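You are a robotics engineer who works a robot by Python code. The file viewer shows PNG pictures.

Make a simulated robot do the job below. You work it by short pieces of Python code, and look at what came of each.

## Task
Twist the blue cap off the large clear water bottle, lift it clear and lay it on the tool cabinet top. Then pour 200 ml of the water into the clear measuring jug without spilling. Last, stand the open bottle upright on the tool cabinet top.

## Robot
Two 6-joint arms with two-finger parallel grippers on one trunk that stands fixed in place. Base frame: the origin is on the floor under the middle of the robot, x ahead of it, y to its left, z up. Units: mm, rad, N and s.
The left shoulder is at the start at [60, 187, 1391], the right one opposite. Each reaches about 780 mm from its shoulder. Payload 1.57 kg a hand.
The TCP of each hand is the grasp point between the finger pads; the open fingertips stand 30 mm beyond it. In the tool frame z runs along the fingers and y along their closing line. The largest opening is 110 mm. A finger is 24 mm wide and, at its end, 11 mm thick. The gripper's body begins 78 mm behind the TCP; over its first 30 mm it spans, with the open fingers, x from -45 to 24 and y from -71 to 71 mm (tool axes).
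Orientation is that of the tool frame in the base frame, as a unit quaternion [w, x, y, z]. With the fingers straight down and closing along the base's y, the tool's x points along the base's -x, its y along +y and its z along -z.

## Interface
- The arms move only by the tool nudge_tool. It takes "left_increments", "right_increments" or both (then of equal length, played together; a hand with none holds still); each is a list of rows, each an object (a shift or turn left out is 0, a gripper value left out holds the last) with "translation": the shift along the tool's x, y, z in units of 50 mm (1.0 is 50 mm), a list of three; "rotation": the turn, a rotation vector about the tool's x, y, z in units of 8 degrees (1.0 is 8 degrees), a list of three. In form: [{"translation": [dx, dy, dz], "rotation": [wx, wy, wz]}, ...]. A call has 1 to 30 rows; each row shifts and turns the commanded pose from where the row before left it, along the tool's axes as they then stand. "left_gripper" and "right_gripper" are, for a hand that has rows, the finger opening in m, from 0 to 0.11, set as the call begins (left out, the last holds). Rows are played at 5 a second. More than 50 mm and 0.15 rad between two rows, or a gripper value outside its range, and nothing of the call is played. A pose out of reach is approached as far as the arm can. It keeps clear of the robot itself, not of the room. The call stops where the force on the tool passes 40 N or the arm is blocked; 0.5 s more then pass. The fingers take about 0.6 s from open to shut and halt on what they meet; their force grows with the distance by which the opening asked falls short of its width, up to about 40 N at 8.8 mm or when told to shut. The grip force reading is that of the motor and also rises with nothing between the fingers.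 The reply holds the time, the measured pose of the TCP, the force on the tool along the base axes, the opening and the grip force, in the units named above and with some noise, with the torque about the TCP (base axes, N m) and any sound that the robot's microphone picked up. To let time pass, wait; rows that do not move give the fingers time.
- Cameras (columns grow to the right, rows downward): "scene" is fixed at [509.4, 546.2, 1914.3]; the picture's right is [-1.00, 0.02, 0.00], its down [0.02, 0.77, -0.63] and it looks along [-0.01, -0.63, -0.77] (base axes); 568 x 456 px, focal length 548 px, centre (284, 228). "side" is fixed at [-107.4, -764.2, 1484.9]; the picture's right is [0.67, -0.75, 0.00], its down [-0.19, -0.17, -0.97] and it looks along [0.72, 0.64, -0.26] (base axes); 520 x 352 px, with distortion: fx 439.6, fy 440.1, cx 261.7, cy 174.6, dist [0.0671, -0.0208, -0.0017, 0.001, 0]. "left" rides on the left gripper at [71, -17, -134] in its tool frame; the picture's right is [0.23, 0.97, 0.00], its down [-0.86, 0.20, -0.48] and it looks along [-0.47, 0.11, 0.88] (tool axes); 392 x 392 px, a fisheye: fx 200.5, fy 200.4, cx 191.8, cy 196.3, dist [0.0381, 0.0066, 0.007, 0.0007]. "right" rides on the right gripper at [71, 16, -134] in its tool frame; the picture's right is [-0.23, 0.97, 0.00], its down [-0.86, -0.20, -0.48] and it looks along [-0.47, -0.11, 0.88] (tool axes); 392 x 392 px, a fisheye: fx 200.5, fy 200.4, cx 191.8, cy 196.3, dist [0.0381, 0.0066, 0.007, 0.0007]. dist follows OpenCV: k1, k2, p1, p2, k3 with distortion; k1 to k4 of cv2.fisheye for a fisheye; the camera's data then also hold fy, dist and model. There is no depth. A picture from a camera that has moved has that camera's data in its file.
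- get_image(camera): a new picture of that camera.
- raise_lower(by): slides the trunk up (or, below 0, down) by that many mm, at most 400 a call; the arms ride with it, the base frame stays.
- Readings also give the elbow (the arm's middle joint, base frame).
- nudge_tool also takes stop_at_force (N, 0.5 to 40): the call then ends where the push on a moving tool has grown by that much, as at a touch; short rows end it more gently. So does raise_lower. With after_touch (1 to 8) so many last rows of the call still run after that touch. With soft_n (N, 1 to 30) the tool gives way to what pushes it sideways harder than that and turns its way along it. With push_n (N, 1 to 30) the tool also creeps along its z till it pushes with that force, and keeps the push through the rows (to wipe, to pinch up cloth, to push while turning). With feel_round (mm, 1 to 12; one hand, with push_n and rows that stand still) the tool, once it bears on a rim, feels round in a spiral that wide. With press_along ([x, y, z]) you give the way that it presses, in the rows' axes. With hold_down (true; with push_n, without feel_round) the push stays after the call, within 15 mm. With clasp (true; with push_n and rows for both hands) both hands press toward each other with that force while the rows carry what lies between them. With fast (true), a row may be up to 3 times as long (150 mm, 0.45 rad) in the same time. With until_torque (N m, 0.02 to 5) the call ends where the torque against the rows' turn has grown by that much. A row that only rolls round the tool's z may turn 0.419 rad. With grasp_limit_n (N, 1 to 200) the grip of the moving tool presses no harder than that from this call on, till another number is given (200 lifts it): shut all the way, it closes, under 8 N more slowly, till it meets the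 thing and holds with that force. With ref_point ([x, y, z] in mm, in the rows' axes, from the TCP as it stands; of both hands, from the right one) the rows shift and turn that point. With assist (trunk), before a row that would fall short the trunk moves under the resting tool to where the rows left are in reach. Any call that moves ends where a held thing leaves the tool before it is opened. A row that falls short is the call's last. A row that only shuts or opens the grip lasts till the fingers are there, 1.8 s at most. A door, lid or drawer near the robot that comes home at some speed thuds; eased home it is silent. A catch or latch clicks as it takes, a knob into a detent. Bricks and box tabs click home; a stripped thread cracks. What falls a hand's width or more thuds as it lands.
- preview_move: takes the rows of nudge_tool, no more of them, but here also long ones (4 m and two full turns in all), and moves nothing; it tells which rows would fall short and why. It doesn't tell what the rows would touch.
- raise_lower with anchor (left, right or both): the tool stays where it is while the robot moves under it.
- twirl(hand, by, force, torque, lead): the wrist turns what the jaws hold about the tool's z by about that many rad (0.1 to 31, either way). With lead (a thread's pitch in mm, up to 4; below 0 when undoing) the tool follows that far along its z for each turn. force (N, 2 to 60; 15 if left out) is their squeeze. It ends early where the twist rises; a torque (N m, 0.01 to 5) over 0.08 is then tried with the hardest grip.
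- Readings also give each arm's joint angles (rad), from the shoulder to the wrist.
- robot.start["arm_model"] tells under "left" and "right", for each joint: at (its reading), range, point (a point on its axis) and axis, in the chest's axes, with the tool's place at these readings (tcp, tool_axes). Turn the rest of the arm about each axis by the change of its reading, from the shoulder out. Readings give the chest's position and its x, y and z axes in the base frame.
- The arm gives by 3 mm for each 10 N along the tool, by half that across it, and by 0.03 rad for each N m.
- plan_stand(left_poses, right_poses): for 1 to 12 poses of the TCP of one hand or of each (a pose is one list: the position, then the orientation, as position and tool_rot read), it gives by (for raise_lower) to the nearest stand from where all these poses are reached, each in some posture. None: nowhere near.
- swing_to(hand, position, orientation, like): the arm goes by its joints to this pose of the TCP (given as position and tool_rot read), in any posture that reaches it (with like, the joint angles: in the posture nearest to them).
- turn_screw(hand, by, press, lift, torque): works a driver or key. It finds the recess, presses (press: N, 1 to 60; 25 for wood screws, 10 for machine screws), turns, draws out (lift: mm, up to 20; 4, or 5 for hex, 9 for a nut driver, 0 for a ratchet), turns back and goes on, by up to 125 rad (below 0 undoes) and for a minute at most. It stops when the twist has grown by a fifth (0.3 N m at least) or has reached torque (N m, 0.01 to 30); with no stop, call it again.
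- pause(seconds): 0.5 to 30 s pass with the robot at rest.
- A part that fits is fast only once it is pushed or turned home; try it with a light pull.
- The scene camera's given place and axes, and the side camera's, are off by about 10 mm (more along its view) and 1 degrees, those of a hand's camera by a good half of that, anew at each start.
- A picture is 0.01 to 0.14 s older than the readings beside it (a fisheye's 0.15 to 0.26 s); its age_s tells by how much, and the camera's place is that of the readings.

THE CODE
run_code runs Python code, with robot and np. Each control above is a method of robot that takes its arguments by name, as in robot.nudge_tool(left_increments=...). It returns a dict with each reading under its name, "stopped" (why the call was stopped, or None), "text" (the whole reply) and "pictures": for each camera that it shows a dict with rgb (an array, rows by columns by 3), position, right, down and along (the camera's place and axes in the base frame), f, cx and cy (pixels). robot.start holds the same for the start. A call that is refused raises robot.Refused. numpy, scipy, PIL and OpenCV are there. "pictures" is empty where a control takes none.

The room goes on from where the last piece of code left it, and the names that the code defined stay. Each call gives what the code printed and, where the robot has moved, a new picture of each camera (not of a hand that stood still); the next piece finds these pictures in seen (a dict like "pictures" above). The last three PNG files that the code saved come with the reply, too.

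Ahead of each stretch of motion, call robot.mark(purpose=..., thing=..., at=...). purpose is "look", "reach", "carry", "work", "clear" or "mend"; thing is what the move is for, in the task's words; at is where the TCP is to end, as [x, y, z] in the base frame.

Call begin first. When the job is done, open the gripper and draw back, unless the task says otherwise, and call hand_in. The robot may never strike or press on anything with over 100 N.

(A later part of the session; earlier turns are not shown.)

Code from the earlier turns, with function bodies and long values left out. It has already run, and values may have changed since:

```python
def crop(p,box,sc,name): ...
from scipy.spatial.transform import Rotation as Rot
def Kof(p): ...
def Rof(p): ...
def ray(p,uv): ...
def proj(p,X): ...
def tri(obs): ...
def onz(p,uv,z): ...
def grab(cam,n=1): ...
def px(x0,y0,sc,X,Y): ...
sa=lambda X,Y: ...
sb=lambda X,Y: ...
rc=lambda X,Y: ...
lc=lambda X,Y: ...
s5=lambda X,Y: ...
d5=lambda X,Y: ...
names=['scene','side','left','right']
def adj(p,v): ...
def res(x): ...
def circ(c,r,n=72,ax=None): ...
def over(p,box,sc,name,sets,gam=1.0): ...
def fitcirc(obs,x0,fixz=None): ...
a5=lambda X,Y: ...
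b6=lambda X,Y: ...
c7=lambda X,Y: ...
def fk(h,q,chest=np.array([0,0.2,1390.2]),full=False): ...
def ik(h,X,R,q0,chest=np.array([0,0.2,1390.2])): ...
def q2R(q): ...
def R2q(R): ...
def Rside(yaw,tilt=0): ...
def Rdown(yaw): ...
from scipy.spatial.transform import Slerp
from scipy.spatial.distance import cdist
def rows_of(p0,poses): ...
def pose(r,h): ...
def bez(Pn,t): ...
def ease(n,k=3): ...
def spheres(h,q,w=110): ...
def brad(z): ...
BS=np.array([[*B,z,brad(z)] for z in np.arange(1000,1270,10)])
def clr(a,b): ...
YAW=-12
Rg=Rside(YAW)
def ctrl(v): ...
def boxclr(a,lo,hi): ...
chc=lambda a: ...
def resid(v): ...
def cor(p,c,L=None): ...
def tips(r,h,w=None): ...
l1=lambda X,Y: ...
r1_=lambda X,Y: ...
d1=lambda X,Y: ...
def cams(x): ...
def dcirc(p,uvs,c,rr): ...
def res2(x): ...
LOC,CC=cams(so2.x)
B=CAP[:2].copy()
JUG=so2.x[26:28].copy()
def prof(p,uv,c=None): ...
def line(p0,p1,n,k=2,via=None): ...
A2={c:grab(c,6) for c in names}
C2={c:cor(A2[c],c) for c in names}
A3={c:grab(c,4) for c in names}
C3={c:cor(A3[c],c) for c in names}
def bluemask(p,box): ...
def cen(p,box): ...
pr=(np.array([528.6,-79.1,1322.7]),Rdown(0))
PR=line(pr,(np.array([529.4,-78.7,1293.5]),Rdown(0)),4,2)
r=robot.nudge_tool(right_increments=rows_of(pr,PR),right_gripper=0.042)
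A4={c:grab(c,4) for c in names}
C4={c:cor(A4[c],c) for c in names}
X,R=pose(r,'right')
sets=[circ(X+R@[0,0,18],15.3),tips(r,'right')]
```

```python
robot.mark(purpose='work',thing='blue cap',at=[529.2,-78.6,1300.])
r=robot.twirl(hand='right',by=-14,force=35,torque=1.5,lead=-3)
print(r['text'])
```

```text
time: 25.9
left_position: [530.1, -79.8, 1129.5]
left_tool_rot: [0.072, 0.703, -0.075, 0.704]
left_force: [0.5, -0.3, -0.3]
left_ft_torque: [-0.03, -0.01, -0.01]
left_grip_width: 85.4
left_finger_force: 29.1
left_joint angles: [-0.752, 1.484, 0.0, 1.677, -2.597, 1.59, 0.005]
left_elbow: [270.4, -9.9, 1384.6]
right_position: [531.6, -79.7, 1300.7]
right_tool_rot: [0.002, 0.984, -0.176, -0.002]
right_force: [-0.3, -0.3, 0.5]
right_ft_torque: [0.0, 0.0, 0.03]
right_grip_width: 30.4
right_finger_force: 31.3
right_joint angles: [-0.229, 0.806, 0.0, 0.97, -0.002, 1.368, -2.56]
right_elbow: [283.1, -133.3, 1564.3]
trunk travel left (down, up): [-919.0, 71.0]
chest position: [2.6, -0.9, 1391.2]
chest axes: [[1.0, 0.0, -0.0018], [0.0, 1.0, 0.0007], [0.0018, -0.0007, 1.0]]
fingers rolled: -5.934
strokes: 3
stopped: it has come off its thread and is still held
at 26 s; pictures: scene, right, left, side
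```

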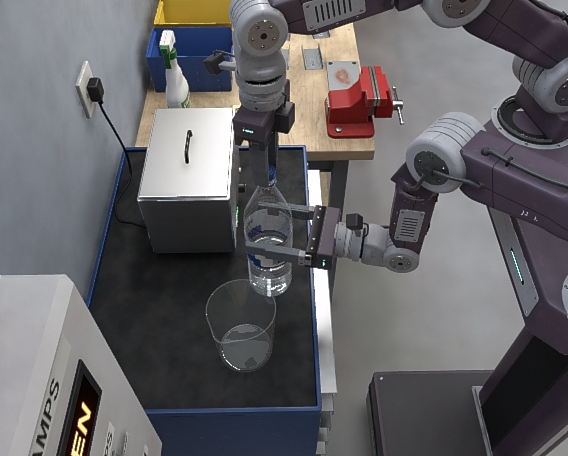

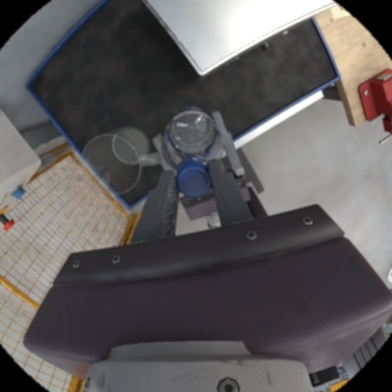

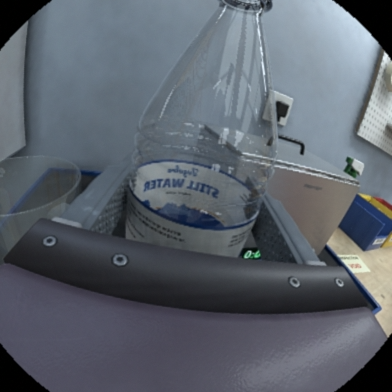

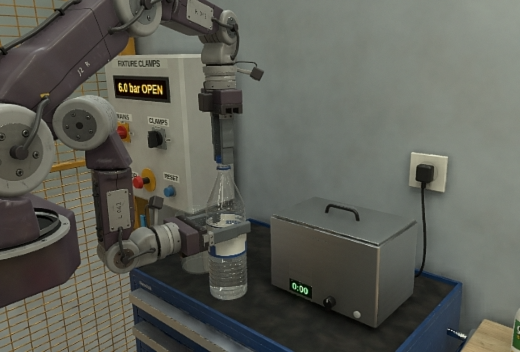

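```python
pr=pose(r,'right'); XC=np.array([503.,-370,1003])
up=[(pr[0]+[0,0,d],pr[1]) for d in(4,11,22)]
cpn=[up[-1][0],up[-1][0]+[0,-10,55],[505,-380,1400],XC+[0,0,150],XC]
ts=np.linspace(0,1,200); Pp=np.array([bez(cpn,t) for t in ts]); L=np.r_[0,np.cumsum(np.linalg.norm(np.diff(Pp,axis=0),axis=1))]
e_=ease(17,3); sl=Slerp([0,1],Rot.from_matrix([pr[1],Rdown(90)]))
PR=up+[(bez(cpn,np.interp(u*L[-1],L,ts)),sl(min(1,u/.7)).as_matrix()) for u in e_]
qr=np.array(r['right_joint angles']); SL=spheres('left',np.array(r['left_joint angles']),86)
for p in PR:
    qr,e=ik('right',*p,qr); a=spheres('right',qr,31)
    print(p[0].round(0),round(e),'left',round(clr(a,SL)),'bottle',round(clr(a,BS)),'cleaner',round(boxclr(a,(586,-415,960),(775,-147,1146))))
pv=robot.preview_move(right_increments=rows_of(pr,PR))['text']; print(pv)
```

```text
[ 532.  -80. 1305.] 0 left 88 bottle 3 cleaner 146
[ 532.  -80. 1312.] 0 left 88 bottle 9 cleaner 152
[ 532.  -80. 1323.] 0 left 88 bottle 19 cleaner 162
[ 531.  -86. 1333.] 0 left 91 bottle 28 cleaner 170
[ 529. -107. 1345.] 0 left 98 bottle 38 cleaner 180
[ 526. -142. 1353.] 0 left 111 bottle 56 cleaner 181
[ 523. -179. 1352.] 0 left 122 bottle 79 cleaner 179
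[ 520. -215. 1344.] 0 left 129 bottle 106 cleaner 172
[ 516. -248. 1329.] 0 left 134 bottle 133 cleaner 158
[ 513. -279. 1309.] 0 left 138 bottle 160 cleaner 139
[ 511. -305. 1283.] 0 left 140 bottle 177 cleaner 116
[ 509. -326. 1253.] 0 left 142 bottle 188 cleaner 91
[ 507. -342. 1220.] 0 left 142 bottle 197 cleaner 66
[ 505. -354. 1185.] 0 left 142 bottle 203 cleaner 48
[ 504. -362. 1150.] 0 left 141 bottle 201 cleaner 46
[ 504. -367. 1113.] 0 left 140 bottle 197 cleaner 41
[ 503. -369. 1077.] 0 left 138 bottle 195 cleaner 12
[ 503. -370. 1040.] 0 left 137 bottle 195 cleaner -2
[ 503. -370. 1015.] 0 left 136 bottle 195 cleaner -2
[ 503. -370. 1003.] 0 left 135 bottle 195 cleaner -2
every row is in reach
at 26 s; pictures: scene, side
```

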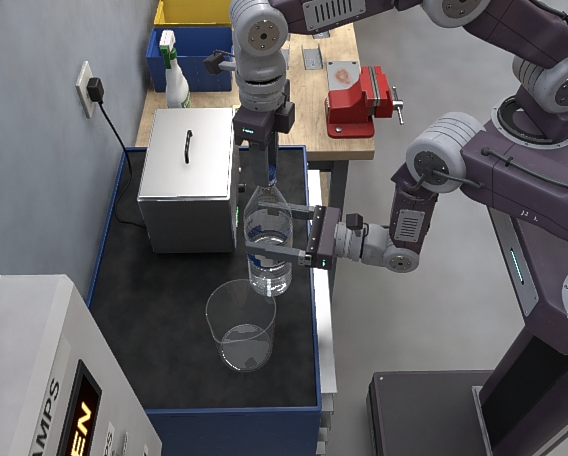

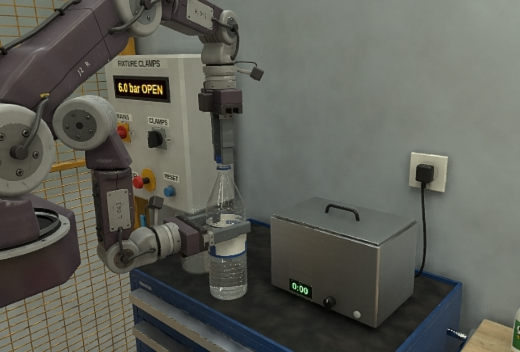

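```python
XC=np.array([498.,-370,1003])
cpn=[up[-1][0],up[-1][0]+[0,-10,50],[498,-380,1370],XC+[0,0,150],XC]
Pp=np.array([bez(cpn,t) for t in ts]); L=np.r_[0,np.cumsum(np.linalg.norm(np.diff(Pp,axis=0),axis=1))]
PR=up+[(bez(cpn,np.interp(u*L[-1],L,ts)),sl(min(1,u/.7)).as_matrix()) for u in e_]
robot.mark(purpose='carry',thing='blue cap',at=[498.,-370.,991.])
r=robot.nudge_tool(right_increments=rows_of(pr,PR))
print(r['text'])
A5={c:grab(c,4) for c in names}; C5={c:cor(A5[c],c) for c in names}
over(C5['side'],(195,140,255,200),10,'c.png',[circ((*B,1274),13)])
over(C5['scene'],(240,155,295,210),10,'b.png',[circ((*B,1274),13)])
```

```text
time: 30.8
left_position: [529.8, -80.0, 1129.6]
left_tool_rot: [0.072, 0.704, -0.076, 0.702]
left_force: [-1.3, 0.4, 0.2]
left_ft_torque: [0.01, 0.1, -0.02]
left_grip_width: 85.4
left_finger_force: 29.0
left_joint angles: [-0.75, 1.48, 0.0, 1.682, -2.599, 1.588, 0.007]
left_elbow: [272.3, -8.9, 1381.4]
right_position: [497.7, -369.8, 1003.7]
right_tool_rot: [0.001, 0.71, -0.705, -0.002]
right_force: [0.2, 0.6, 0.7]
right_ft_torque: [0.01, -0.01, -0.01]
right_grip_width: 30.6
right_finger_force: 39.7
right_joint angles: [0.393, 1.353, 0.0, 1.096, -0.003, 0.696, -1.967]
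right_elbow: [320.5, -298.4, 1420.3]
right joints allow a turn about the tool's z of: [4.887, -1.047]
trunk travel left (down, up): [-919.0, 71.0]
chest position: [2.7, -1.2, 1390.4]
chest axes: [[1.0, 0.0, -0.0017], [0.0, 1.0, 0.0013], [0.0017, -0.0013, 1.0]]
at 31 s; pictures: scene, right, left, side, c.png, b.png
```

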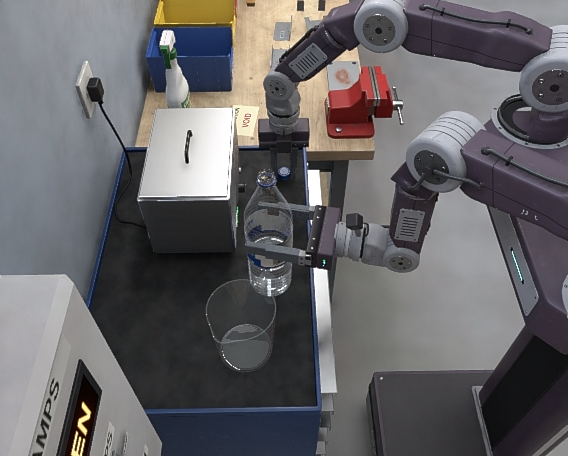

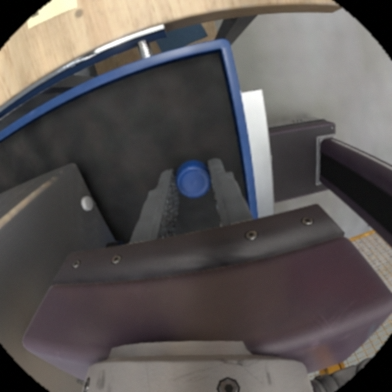

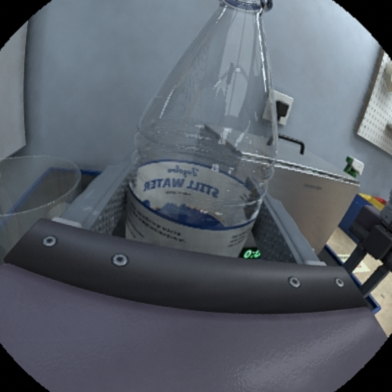

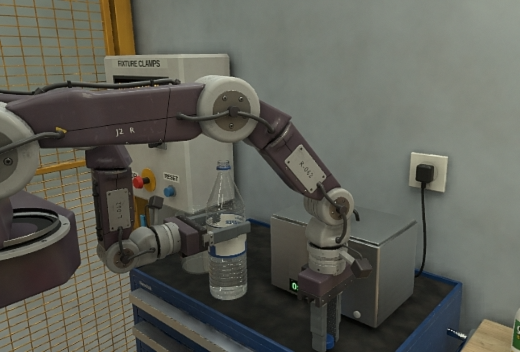

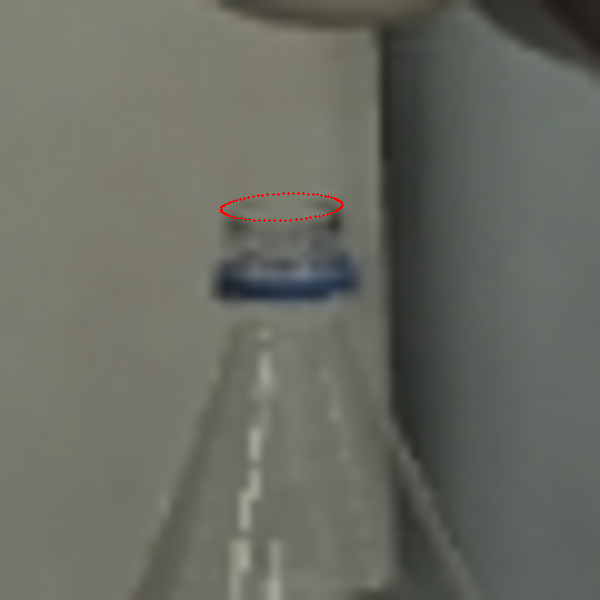

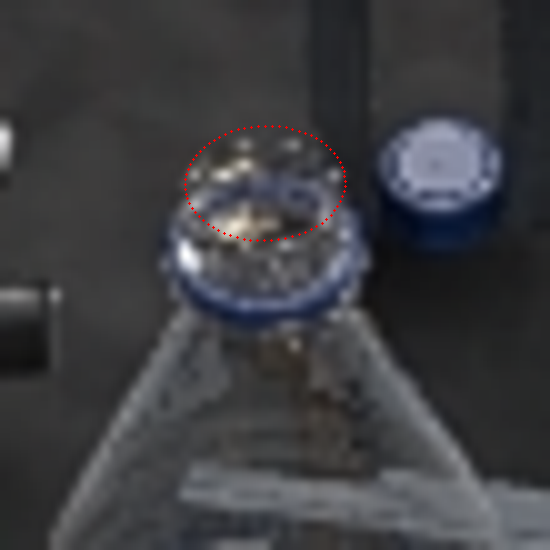

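```python
robot.mark(purpose='carry',thing='blue cap',at=[498.,-370.,991.])
r=robot.nudge_tool(right_increments=[{'translation':[0,0,d/50]} for d in(4,4,2,2,2,2,2,2,2)],stop_at_force=2.5)
print(r['text'])
```

```text
time: 32.7
left_position: [529.7, -79.9, 1129.5]
left_tool_rot: [0.072, 0.704, -0.075, 0.703]
left_force: [-0.3, 0.4, -0.1]
left_ft_torque: [0.01, 0.04, -0.01]
left_grip_width: 85.4
left_finger_force: 28.9
left_joint angles: [-0.75, 1.48, 0.0, 1.682, -2.599, 1.588, 0.007]
left_elbow: [269.1, -8.9, 1382.2]
right_position: [497.2, -368.8, 989.5]
right_tool_rot: [0.0, 0.71, -0.705, -0.002]
right_force: [-1.3, -0.7, 0.7]
right_ft_torque: [0.04, -0.02, -0.01]
right_grip_width: 30.6
right_finger_force: 39.6
right_joint angles: [0.393, 1.395, 0.0, 1.059, -0.003, 0.688, -1.967]
right_elbow: [326.2, -299.1, 1405.3]
right joints allow a turn about the tool's z of: [4.887, -1.047]
trunk travel left (down, up): [-919.0, 71.0]
chest position: [2.5, -1.2, 1390.4]
chest axes: [[1.0, 0.0, -0.0015], [0.0, 1.0, 0.0013], [0.0015, -0.0013, 1.0]]
stopped in row 7 (right hand): the force on the tool changed by as much as was asked; the commanded pose now lies on the row's line, as far along as the tool got
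at 33 s; pictures: scene, right, left, side
```

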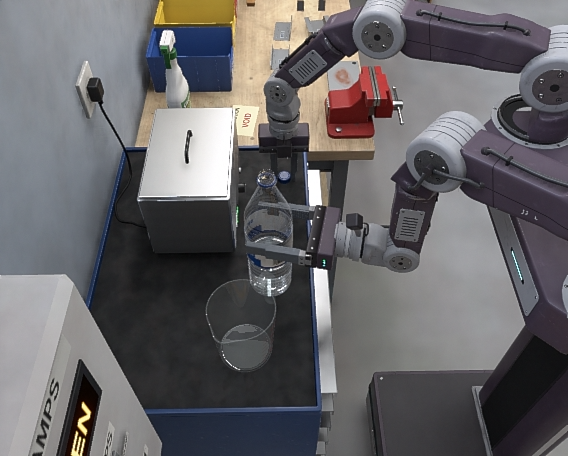

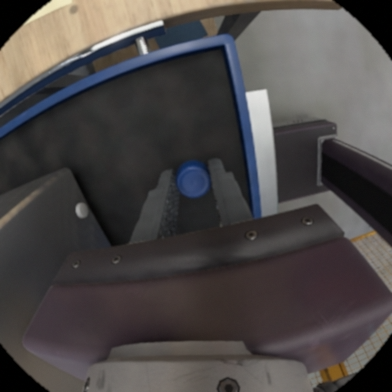

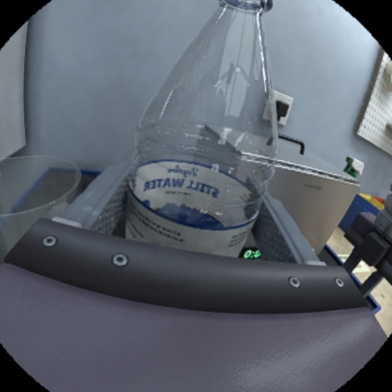

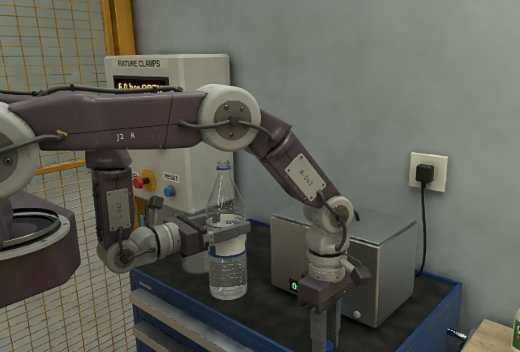

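```python
pr=pose(r,'right'); XE=np.array([470.,-395,1140])
PR=[pr,pr]+line(pr,(XE,pr[1]),7,3,via=[pr[0]+[0,0,60],pr[0]+[0,0,110]])
robot.mark(purpose='clear',thing='blue cap',at=[float(v) for v in XE])
r=robot.nudge_tool(right_increments=rows_of(pr,PR),right_gripper=0.056)
print(r['text'])
A6={c:grab(c,10) for c in names}; C6={c:cor(A6[c],c) for c in names}
l2=lambda X,Y:px(60,0,4,X,Y)
Bc=np.array([529.2,-79.3])
for uv in[(640,30),(585,100),(500,200),(420,305),(360,390),(322,460),(310,505),(293,555),(275,650),(815,60),(825,160),(845,280),(862,400),(872,520),(868,620),(855,700)]:
    print(uv,prof(C2['left'],l2(*uv),Bc).round(1))
sets=[circ((*Bc,z),43.5,120) for z in(1075,1085,1095)]
over(CC['left1'],(130,130,250,260),8,'a.png',sets,.8)
over(CC['left1'],(130,130,250,260),8,'b.png',[],.8)
over(C6['left'],(115,140,275,270),7,'c.png',sets,.8)
```

```text
time: 35.3
left_position: [529.9, -80.0, 1129.6]
left_tool_rot: [0.071, 0.703, -0.075, 0.704]
left_force: [-0.1, 0.4, 1.1]
left_ft_torque: [-0.02, -0.07, 0.0]
left_grip_width: 85.5
left_finger_force: 28.3
left_joint angles: [-0.75, 1.484, 0.0, 1.679, -2.599, 1.592, 0.007]
left_elbow: [269.1, -8.9, 1382.2]
right_position: [469.7, -395.5, 1141.4]
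right_tool_rot: [0.0, 0.71, -0.705, -0.003]
right_force: [0.0, -0.4, 0.1]
right_ft_torque: [0.03, 0.01, -0.02]
right_grip_width: 55.7
right_finger_force: 0.1
right_joint angles: [0.468, 0.942, 0.0, 1.379, -0.002, 0.824, -2.042]
right_elbow: [287.6, -299.4, 1533.5]
right joints allow a turn about the tool's z of: [5.061, -0.873]
trunk travel left (down, up): [-919.0, 71.0]
chest position: [2.7, -1.5, 1390.4]
chest axes: [[1.0, 0.0, -0.0016], [0.0, 1.0, 0.0015], [0.0016, -0.0015, 1.0]]
(640, 30) [1245.9   10. ]
(585, 100) [1233.6   14.8]
(500, 200) [1216.7   22.7]
(420, 305) [1200.1   30.2]
(360, 390) [1187.4   35.9]
(322, 460) [1177.3   39.5]
(310, 505) [1171.    40.3]
(293, 555) [1163.7   41.8]
(275, 650) [1149.4   42.9]
(815, 60) [1247.9   13.8]
(825, 160) [1233.6   18.4]
(845, 280) [1217.7   25.1]
(862, 400) [1202.4   31.7]
(872, 520) [1187.5   37.9]
(868, 620) [1174.8   41.9]
(855, 700) [1163.9   44.2]
at 35 s; pictures: scene, right, left, side, a.png, b.png, c.png
```

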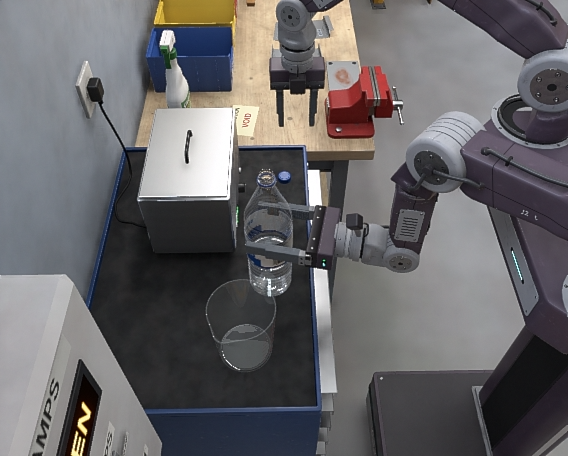

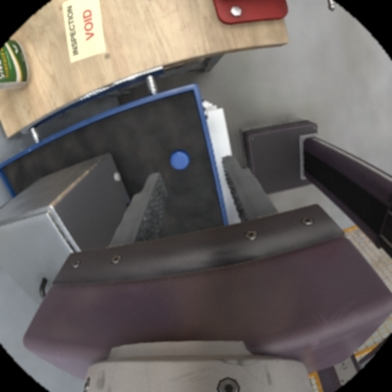

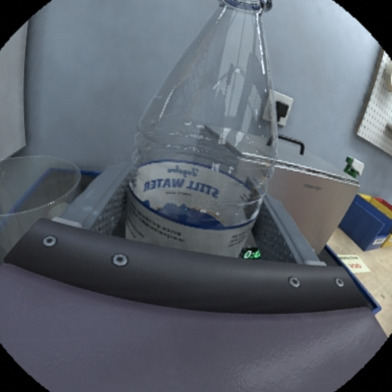

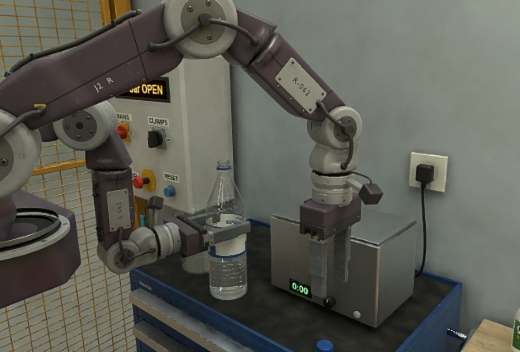

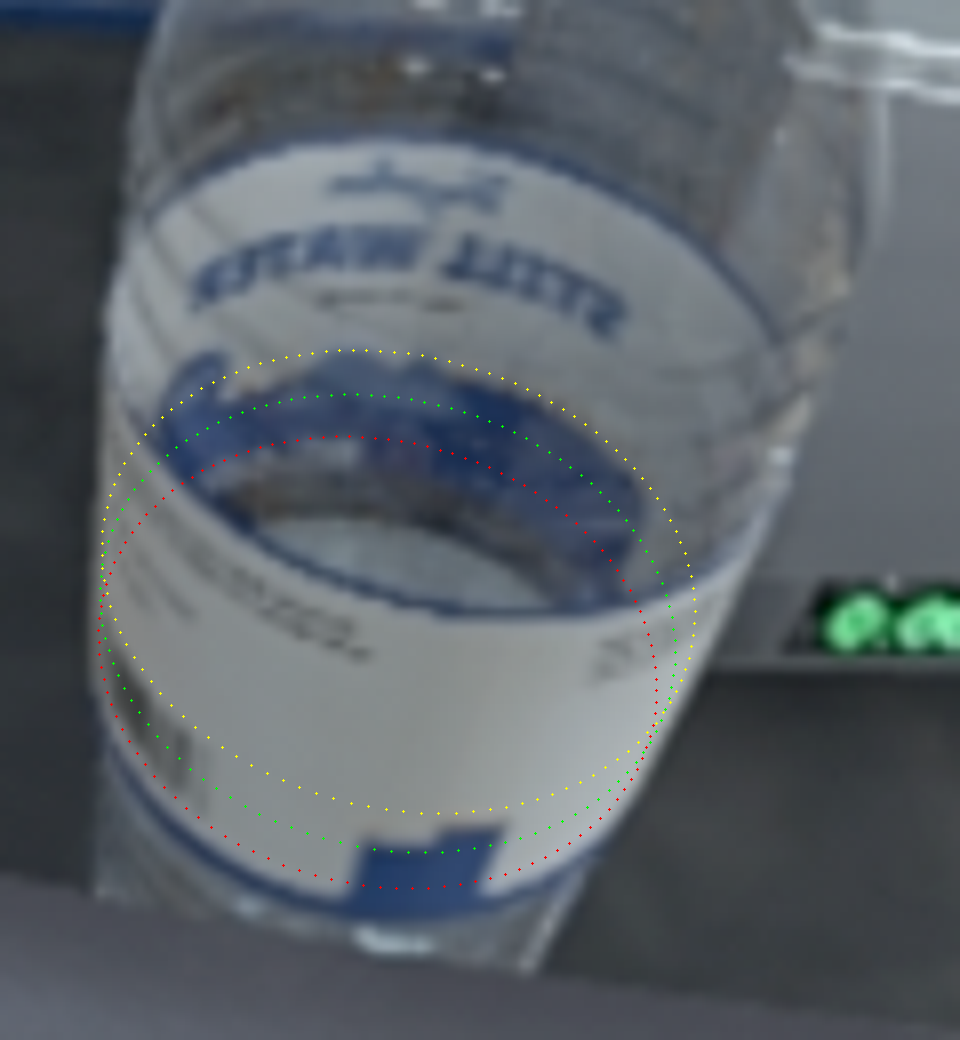

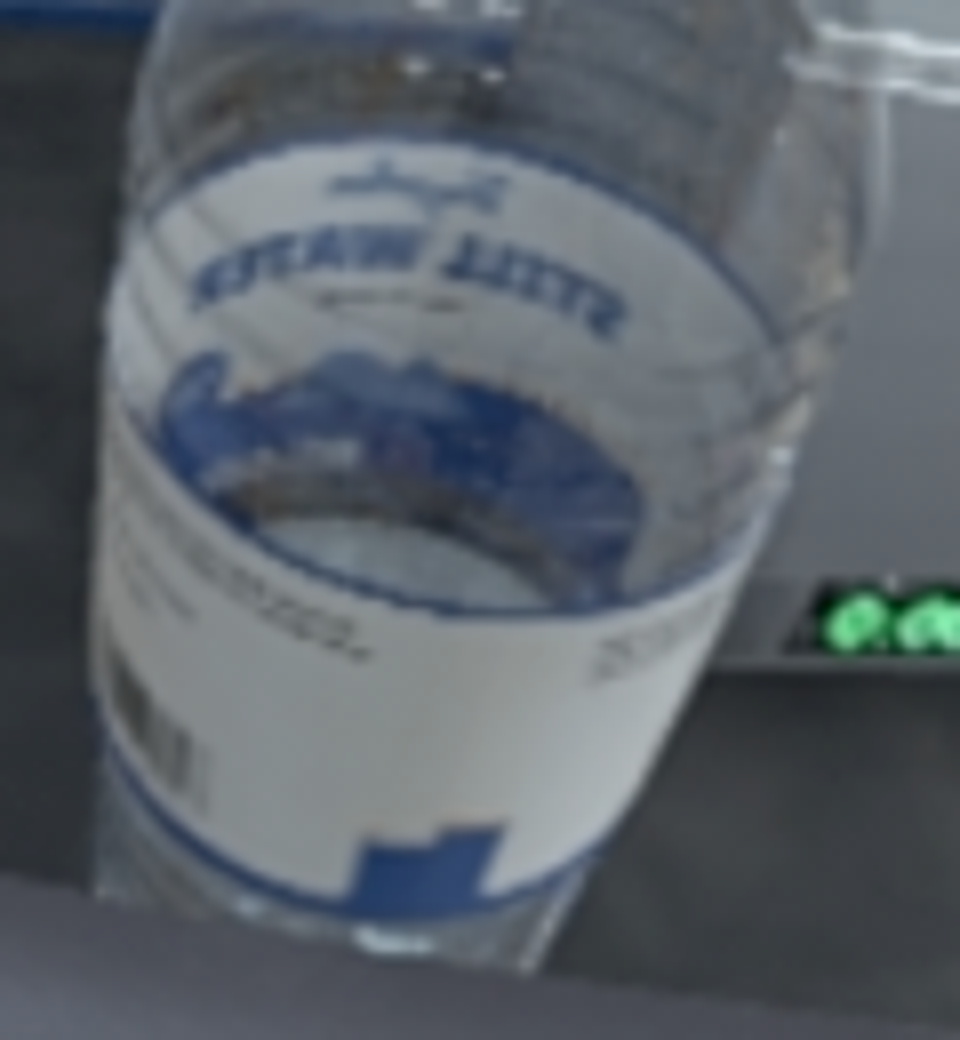

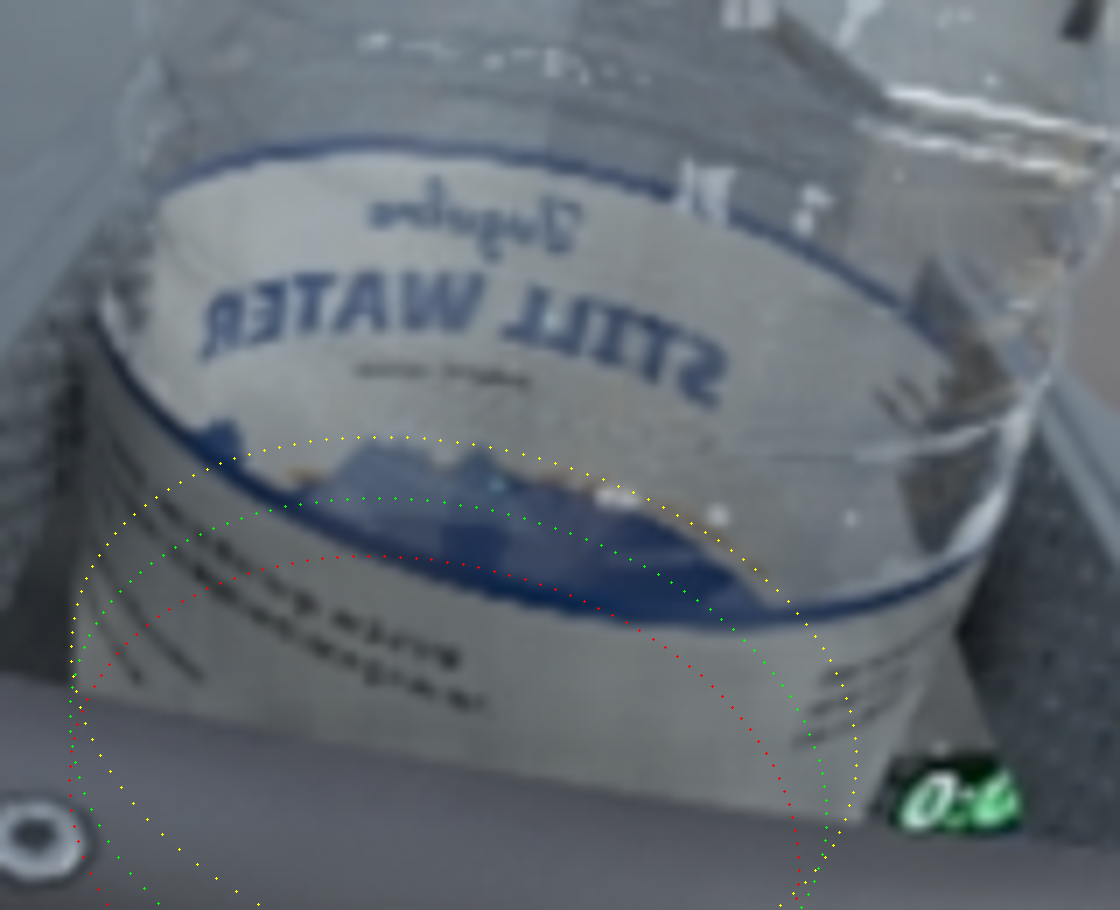

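```python
ZT=959.
PH=np.array([0,4,10,200,205,217,228.5,242,258,274.5,288,314.]); PRo=np.array([38,42,43.7,43.7,43,40.7,36.9,31,24,16.6,12.3,12.3]); PRi=np.r_[PRo[:-2]-.7,10.9,10.9]
hh=np.arange(.5,314,1.)
def vol(th,head=0,dr=0):
    t=np.radians(th); rr=np.interp(hh,PH,PRi)+dr*(hh<280)
    lev=314*np.cos(t)-10.9*np.sin(t)+head
    u=np.clip((lev-hh*np.cos(t))/np.sin(t)/rr,-1,1); A=rr**2*(np.arcsin(u)+u*np.sqrt(1-u*u)+np.pi/2)
    my=-2/3*rr**3*(1-u*u)**1.5
    return A.sum()/1000,(A*hh).sum()/A.sum(),my.sum()/A.sum()
for th in range(70,94,1): print(th,np.round(vol(th),1),round(vol(th,3)[0]))
Xh=np.array([529.9,-80.0,1129.6]); AX=np.array([0,-.5,-.8])
def bpt(h,y=0,z=0): return AX+np.array([h-(Xh[2]-ZT),y,z])
LIP=bpt(314,-11)
surf=np.array([bpt(h,rr*np.cos(a),rr*np.sin(a)) for h in np.r_[np.arange(0,314,5),314] for rr in[np.interp(h,PH,PRo)+(3.3 if 293<h<303 else 0)] for a in np.linspace(0,2*np.pi,40,endpoint=False)])
hd=np.array([-.5,-.866,0]); hn=np.array([.866,-.5,0])
JP=np.r_[circ((*JUG,1106),60,72),[np.array([*JUG,0])+hd*rr+hn*w+[0,0,z] for w in(-9,0,9) for rr,z in[(x,1097) for x in range(60,103,4)]+[(103,z) for z in range(980,1097,5)]]]
DP=np.array([-np.sin(np.radians(YAW)),np.cos(np.radians(YAW)),0])
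LT=np.array([*JUG,0])-22*DP-4*Rg[:,2]
def ppose(th,zl): R=Rside(YAW,th); return (LT+[0,0,zl]-R@LIP,R)
def chk(p):
    S=p[0]+surf@p[1].T
    return dict(jug=round(cdist(S,JP).min()),table=round(S[:,2].min()-ZT),box=round(boxclr(np.c_[S,0*S[:,0]],(603,-415,960),(775,-147,1146))))
for zl in(1135,1145,1155):
    for th in(70,76,80,84,88): p=ppose(th,zl); print(zl,th,p[0].round(0),chk(p))
print(chk((Xh,Rg)))
```

```text
70 [1363.6  119.9   -0.9] 1382
71 [1352.7  119.2   -1.2] 1373
72 [1340.3  118.3   -1.4] 1362
73 [1326.   117.4   -1.7] 1350
74 [1309.6  116.5   -2. ] 1336
75 [1290.6  115.4   -2.4] 1320
76 [1268.5  114.3   -2.8] 1301
77 [1242.6  113.1   -3.4] 1279
78 [1211.9  111.9   -4. ] 1252
79 [1175.3  110.8   -4.9] 1220
80 [1130.8  109.9   -6. ] 1182
81 [1077.6  109.5   -7.3] 1134
82 [1018.1  109.4   -8.9] 1078
83 [954.3 109.7 -10.6] 1017
84 [887.6 110.2 -12.4] 952
85 [818.9 111.  -14.2] 885
86 [748.8 112.  -16.1] 816
87 [678.1 113.4 -18. ] 745
88 [607.3 115.2 -20. ] 674
89 [537.  117.4 -21.9] 603
90 [467.9 120.3 -23.8] 533
91 [400.4 123.9 -25.7] 464
92 [335.4 128.7 -27.4] 397
93 [273.5 135.1 -29.1] 332
1135 70 [ 540.  -84. 1097.] {'jug': 1, 'table': 41, 'box': 32}
1135 76 [ 539.  -88. 1111.] {'jug': 2, 'table': 71, 'box': 32}
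1135 80 [ 539.  -89. 1121.] {'jug': 4, 'table': 91, 'box': 32}
1135 84 [ 538.  -89. 1131.] {'jug': 10, 'table': 112, 'box': 32}
1135 88 [ 538.  -89. 1141.] {'jug': 15, 'table': 133, 'box': 32}
1145 70 [ 540.  -84. 1107.] {'jug': 1, 'table': 51, 'box': 32}
1145 76 [ 539.  -88. 1121.] {'jug': 7, 'table': 81, 'box': 32}
1145 80 [ 539.  -89. 1131.] {'jug': 13, 'table': 101, 'box': 32}
1145 84 [ 538.  -89. 1141.] {'jug': 18, 'table': 122, 'box': 32}
1145 88 [ 538.  -89. 1151.] {'jug': 24, 'table': 143, 'box': 33}
1155 70 [ 540.  -84. 1117.] {'jug': 5, 'table': 61, 'box': 32}
1155 76 [ 539.  -88. 1131.] {'jug': 14, 'table': 91, 'box': 32}
1155 80 [ 539.  -89. 1141.] {'jug': 20, 'table': 111, 'box': 32}
1155 84 [ 538.  -89. 1151.] {'jug': 26, 'table': 132, 'box': 32}
1155 88 [ 538.  -89. 1161.] {'jug': 33, 'table': 153, 'box': 33}
{'jug': 14, 'table': 0, 'box': 57}
at 35 s; pictures: none, as the robot has not moved
```

```python
XP=ppose(90,1135)[0]; XP[2]=1149; print(XP)
pl=(Xh,pose(r,'left')[1])
PL=[]
n=24; th_=np.r_[0,0,76*ease(n-2,7)]; zz=np.r_[ease(6,2),np.ones(n-6)]; xy=np.r_[0,ease(12,3),np.ones(n-13)]
dR=Rot.from_matrix(pl[1]@Rg.T).as_rotvec()
for i in range(n):
    X=Xh+(XP-Xh)*[xy[i],xy[i],zz[i]]+[0,0,6*np.sin(np.pi*(i+1)/n)*zz[i]]
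    PL.append((X,Rot.from_rotvec(dR*(1-xy[i])).as_matrix()@Rside(YAW,th_[i])))
cs=[chk(p) for p in PL]; print(cs[::2]); print([(t,chk((XP,Rside(YAW,t))),(XP+Rside(YAW,t)@LIP).round(0)) for t in(84,88,92,95)])
assert min(c['jug'] for c in cs)>=13 and min(c['table'] for c in cs)>=1
pv=robot.preview_move(left_increments=rows_of(pl,PL))['text']; print(pv); assert pv.startswith('every row')
robot.mark(purpose='carry',thing='large clear water bottle',at=[float(v) for v in XP])
r=robot.nudge_tool(left_increments=rows_of(pl,PL))
print(r['text'])
def tilt(r): R=pose(r,'left')[1]; return np.degrees(np.arctan2(R[:,0]@DP,R[2,0]))
if not r['stopped']:
    W0=[]
    for i in range(5):
        r=robot.pause(seconds=.6); W0.append(r); print(r['time'],r['left_mean force'] if 'left_mean force' in r else None,r['left_force'],r['left_ft_torque'],round(tilt(r),2),r.get('right_mean force'))
    print(r['text'])
```

```text
[ 538.522  -88.997 1149.   ]
[{'jug': 13, 'table': 2, 'box': 57}, {'jug': 15, 'table': 11, 'box': 55}, {'jug': 20, 'table': 19, 'box': 48}, {'jug': 28, 'table': 20, 'box': 40}, {'jug': 36, 'table': 22, 'box': 35}, {'jug': 43, 'table': 28, 'box': 33}, {'jug': 46, 'table': 38, 'box': 32}, {'jug': 46, 'table': 52, 'box': 32}, {'jug': 42, 'table': 69, 'box': 32}, {'jug': 38, 'table': 87, 'box': 32}, {'jug': 33, 'table': 100, 'box': 32}, {'jug': 30, 'table': 107, 'box': 32}]
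[(84, {'jug': 24, 'table': 129, 'box': 32}, array([ 568.,   52., 1153.])), (88, {'jug': 22, 'table': 140, 'box': 32}, array([ 568.,   52., 1143.])), (92, {'jug': 19, 'table': 145, 'box': 33}, array([ 567.,   51., 1133.])), (95, {'jug': 17, 'table': 143, 'box': 33}, array([ 567.,   50., 1125.]))]
every row is in reach
time: 41.0
left_position: [537.6, -88.0, 1150.4]
left_tool_rot: [0.493, 0.6, 0.374, 0.507]
left_force: [0.2, -0.9, -4.4]
left_ft_torque: [0.42, -0.09, 0.03]
left_grip_width: 85.5
left_finger_force: 28.7
left_joint angles: [-0.75, 1.417, 0.0, 1.703, -2.604, 1.555, 1.318]
left_elbow: [270.3, -9.1, 1400.1]
right_position: [470.1, -395.8, 1141.4]
right_tool_rot: [0.0, 0.71, -0.705, -0.003]
right_force: [1.7, 0.3, -0.4]
right_ft_torque: [0.0, 0.04, 0.01]
right_grip_width: 55.7
right_finger_force: 0.1
right_joint angles: [0.468, 0.939, 0.0, 1.382, -0.003, 0.822, -2.042]
right_elbow: [285.9, -299.3, 1530.9]
left joints allow a turn about the tool's z of: [4.189, -1.571]
trunk travel left (down, up): [-919.0, 71.0]
chest position: [3.8, -1.1, 1389.9]
chest axes: [[1.0, 0.0, -0.0023], [0.0, 1.0, 0.0018], [0.0023, -0.0018, 1.0]]
41.6 [0.31, -0.36, -5.48] [-0.5, 0.1, -5.4] [0.46, -0.07, -0.01] 76.01 [0.19, 0.11, -0.14]
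42.2 [-0.03, 0.02, -5.56] [0.0, -0.6, -4.6] [0.46, -0.11, 0.02] 76.01 [0.12, 0.08, 0.03]
42.8 [0.0, 0.21, -5.89] [0.7, 0.9, -5.5] [0.44, -0.09, 0.01] 76.01 [-0.05, -0.35, -0.04]
43.4 [0.21, -0.08, -5.44] [1.0, 0.6, -5.1] [0.4, -0.06, -0.01] 76.01 [0.05, -0.03, -0.23]
44.0 [-0.21, 0.34, -5.89] [-0.4, 0.2, -5.9] [0.41, -0.11, -0.01] 76.01 [-0.05, -0.23, 0.36]
time: 44.0
left_position: [537.6, -88.0, 1150.3]
left_tool_rot: [0.493, 0.6, 0.373, 0.508]
left_force: [-0.4, 0.2, -5.9]
left_mean force: [-0.21, 0.34, -5.89]
left_ft_torque: [0.41, -0.11, -0.01]
left_grip_width: 85.5
left_finger_force: 28.9
left_joint angles: [-0.75, 1.419, 0.0, 1.702, -2.602, 1.555, 1.318]
left_elbow: [271.7, -7.4, 1402.5]
right_position: [470.1, -395.8, 1141.3]
right_tool_rot: [0.0, 0.71, -0.705, -0.003]
right_force: [0.4, 0.2, 0.5]
right_mean force: [-0.05, -0.23, 0.36]
right_ft_torque: [-0.01, -0.01, 0.02]
right_grip_width: 55.7
right_finger_force: 0.0
right_joint angles: [0.468, 0.939, 0.0, 1.382, -0.003, 0.822, -2.042]
right_elbow: [285.9, -299.3, 1530.9]
trunk travel left (down, up): [-919.0, 71.0]
chest position: [3.9, -1.1, 1389.9]
chest axes: [[1.0, 0.0, -0.0023], [0.0, 1.0, 0.0017], [0.0023, -0.0017, 1.0]]
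at 44 s; pictures: scene, left, side
```

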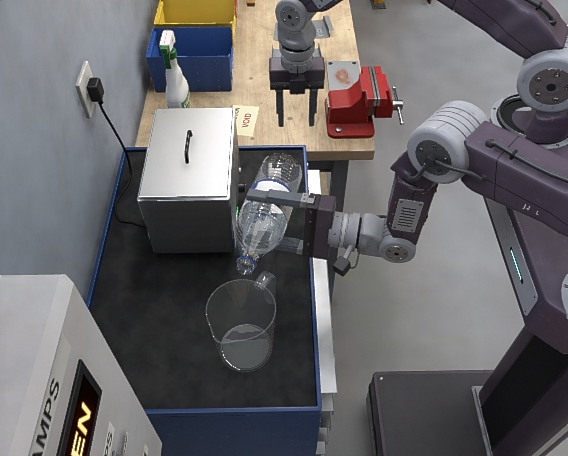

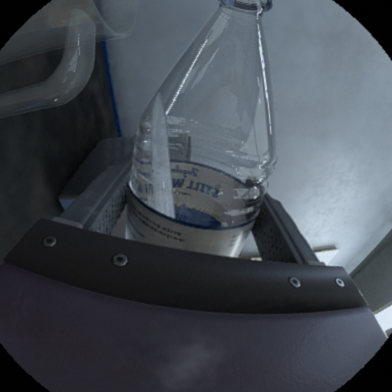

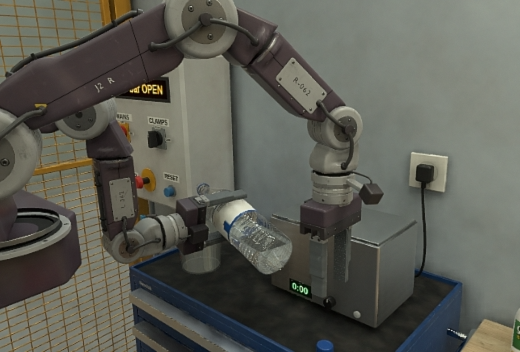

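```python
r76=r
A7={c:grab(c,12) for c in ['scene','side','left']}; C7={c:cor(A7[c],c) for c in A7}
from scipy.optimize import brentq
def wline(rr_,Vml):
    X,R=pose(rr_,'left'); th=tilt(rr_); t=np.radians(th); hd_=brentq(lambda h:vol(th,h)[0]-Vml,-300,30)
    lev=314*np.cos(t)-10.9*np.sin(t)+hd_; o=[]
    for h in np.arange(0,314,2.):
        y=(lev-h*np.cos(t))/np.sin(t); q=np.interp(h,PH,PRi)
        if abs(y)<q: z=np.sqrt(q*q-y*y); o+=[bpt(h,y,z),bpt(h,y,-z)]
    return X+np.array(o)@R.T
def ring(rr_,h,q): X,R=pose(rr_,'left'); return X+np.array([bpt(h,q*np.cos(a),q*np.sin(a)) for a in np.linspace(0,6.28,50)])@R.T
over(C7['left'],(100,60,240,260),6,'a.png',[wline(r,545),wline(r,345),ring(r,177,44)],.7)
over(C7['scene'],(195,140,315,380),5,'b.png',[ring(r,299,15),circ((*JUG,1105),59)],.8)
over(C7['side'],(165,170,305,290),8,'c.png',[ring(r,299,15),wline(r,545)],.8)
```

```text
code26:10: RuntimeWarning: invalid value encountered in scalar divide
  return A.sum()/1000,(A*hh).sum()/A.sum(),my.sum()/A.sum()
at 44 s; pictures: a.png, b.png, c.png
```

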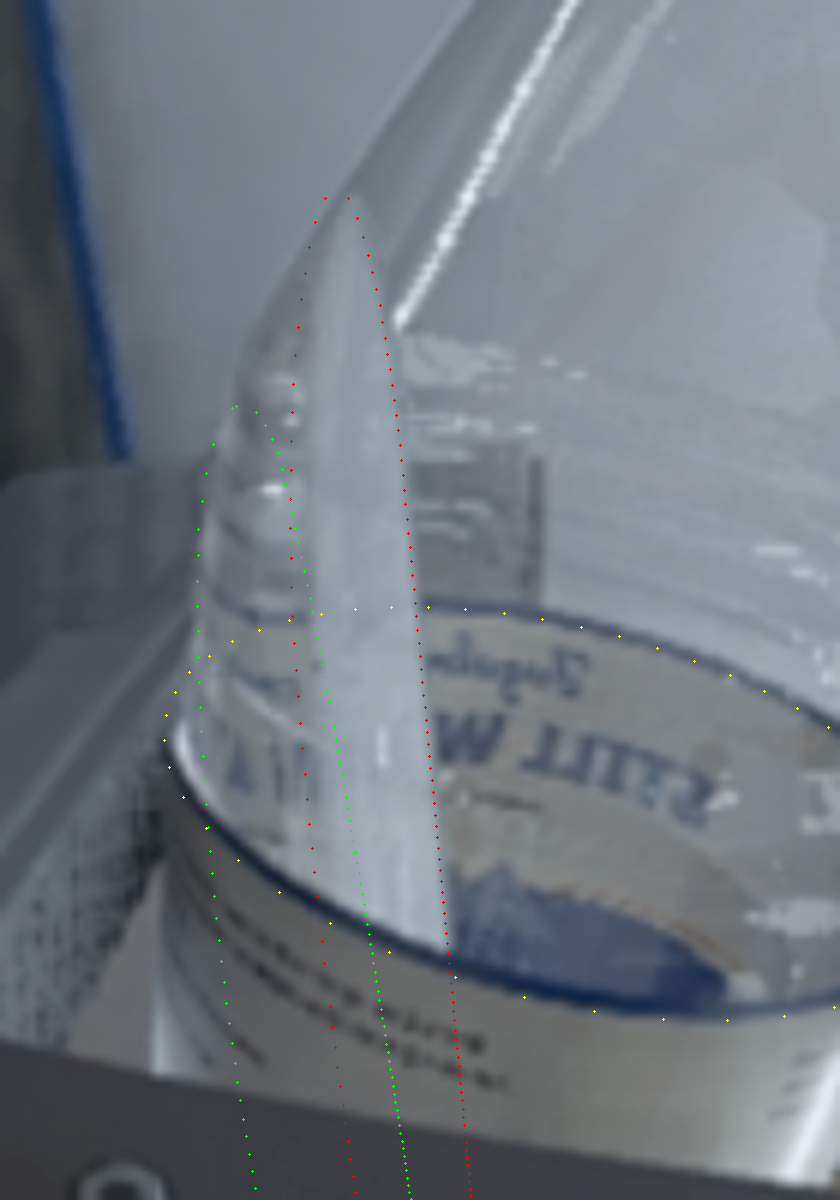

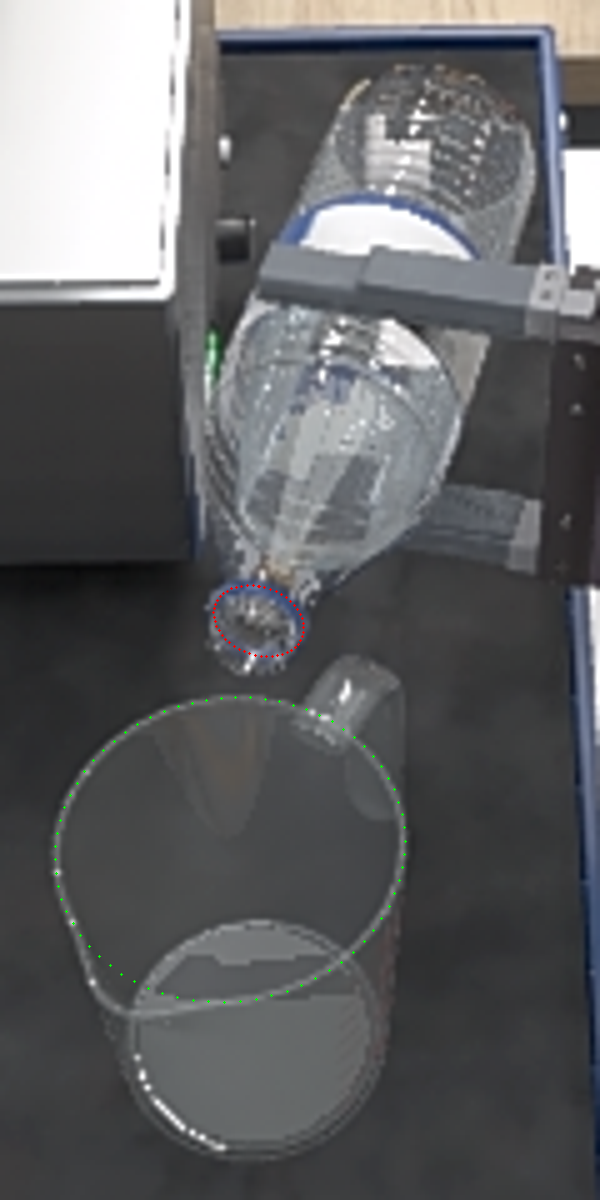

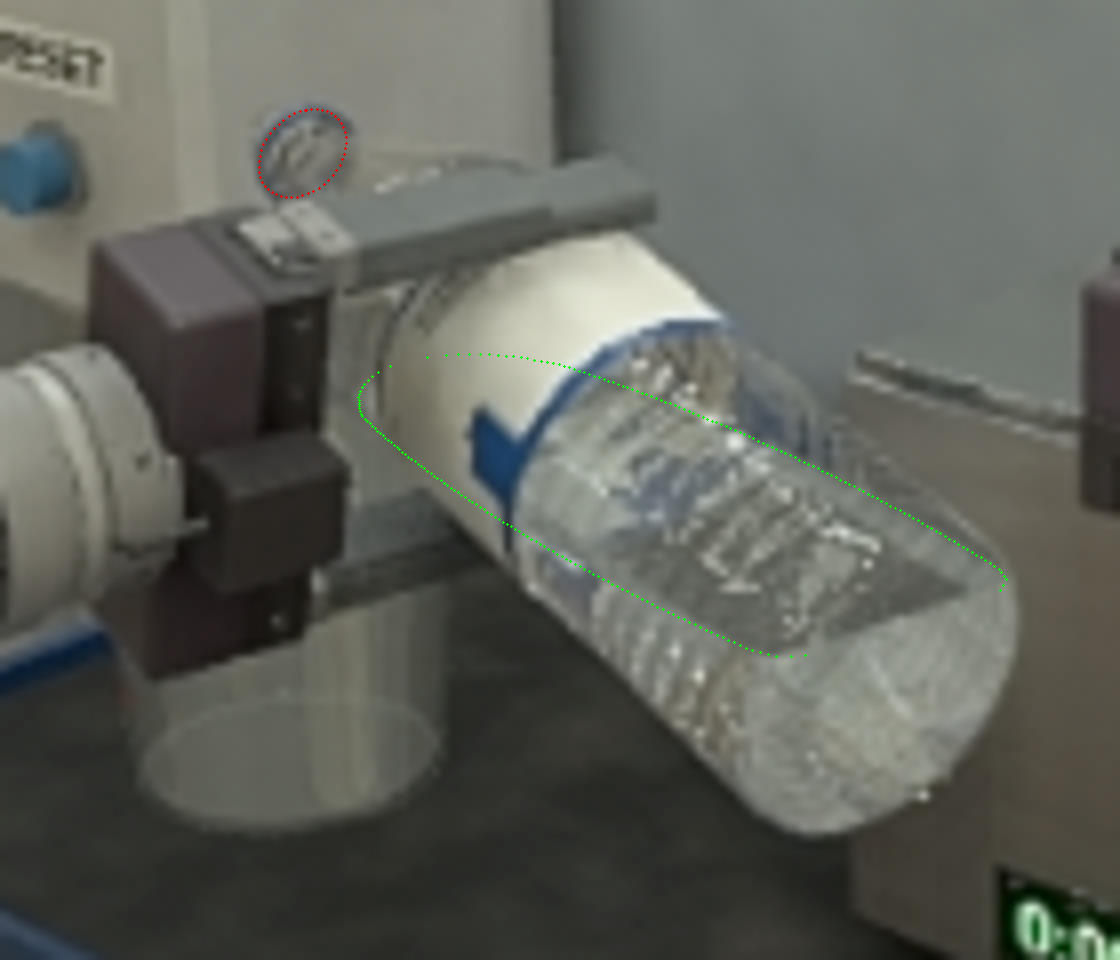

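```python
import warnings; warnings.filterwarnings('ignore')
def roll(d,n,k=3,still=0):
    return robot.nudge_tool(left_increments=[{'rotation':[0,0,-float(a)/8]} for a in np.diff(np.r_[0,ease(n,k)])*d]+[{}]*still)
robot.mark(purpose='work',thing='water into the clear measuring jug',at=[float(v) for v in XP])
r=roll(10.5,12,4); print(r['time'],tilt(r),r['stopped'])
r=robot.pause(seconds=3); print(r['time'],r['left_mean force'],r['left_ft_torque'],tilt(r),r['left_position'])
r86=r
A8={c:grab(c,8) for c in ['scene','side','left']}; C8={c:cor(A8[c],c) for c in A8}
over(C8['left'],(110,0,280,240),5,'a.png',[wline(r,545),wline(r,345),ring(r,177,44)],.7)
```

```text
46.7 86.46826565641516 None
50.1 [0.0, 0.1, -5.62] [0.3, -0.05, 0.02] 86.42846768056802 [537.1, -88.3, 1150.2]
at 50 s; pictures: scene, left, side, a.png
```

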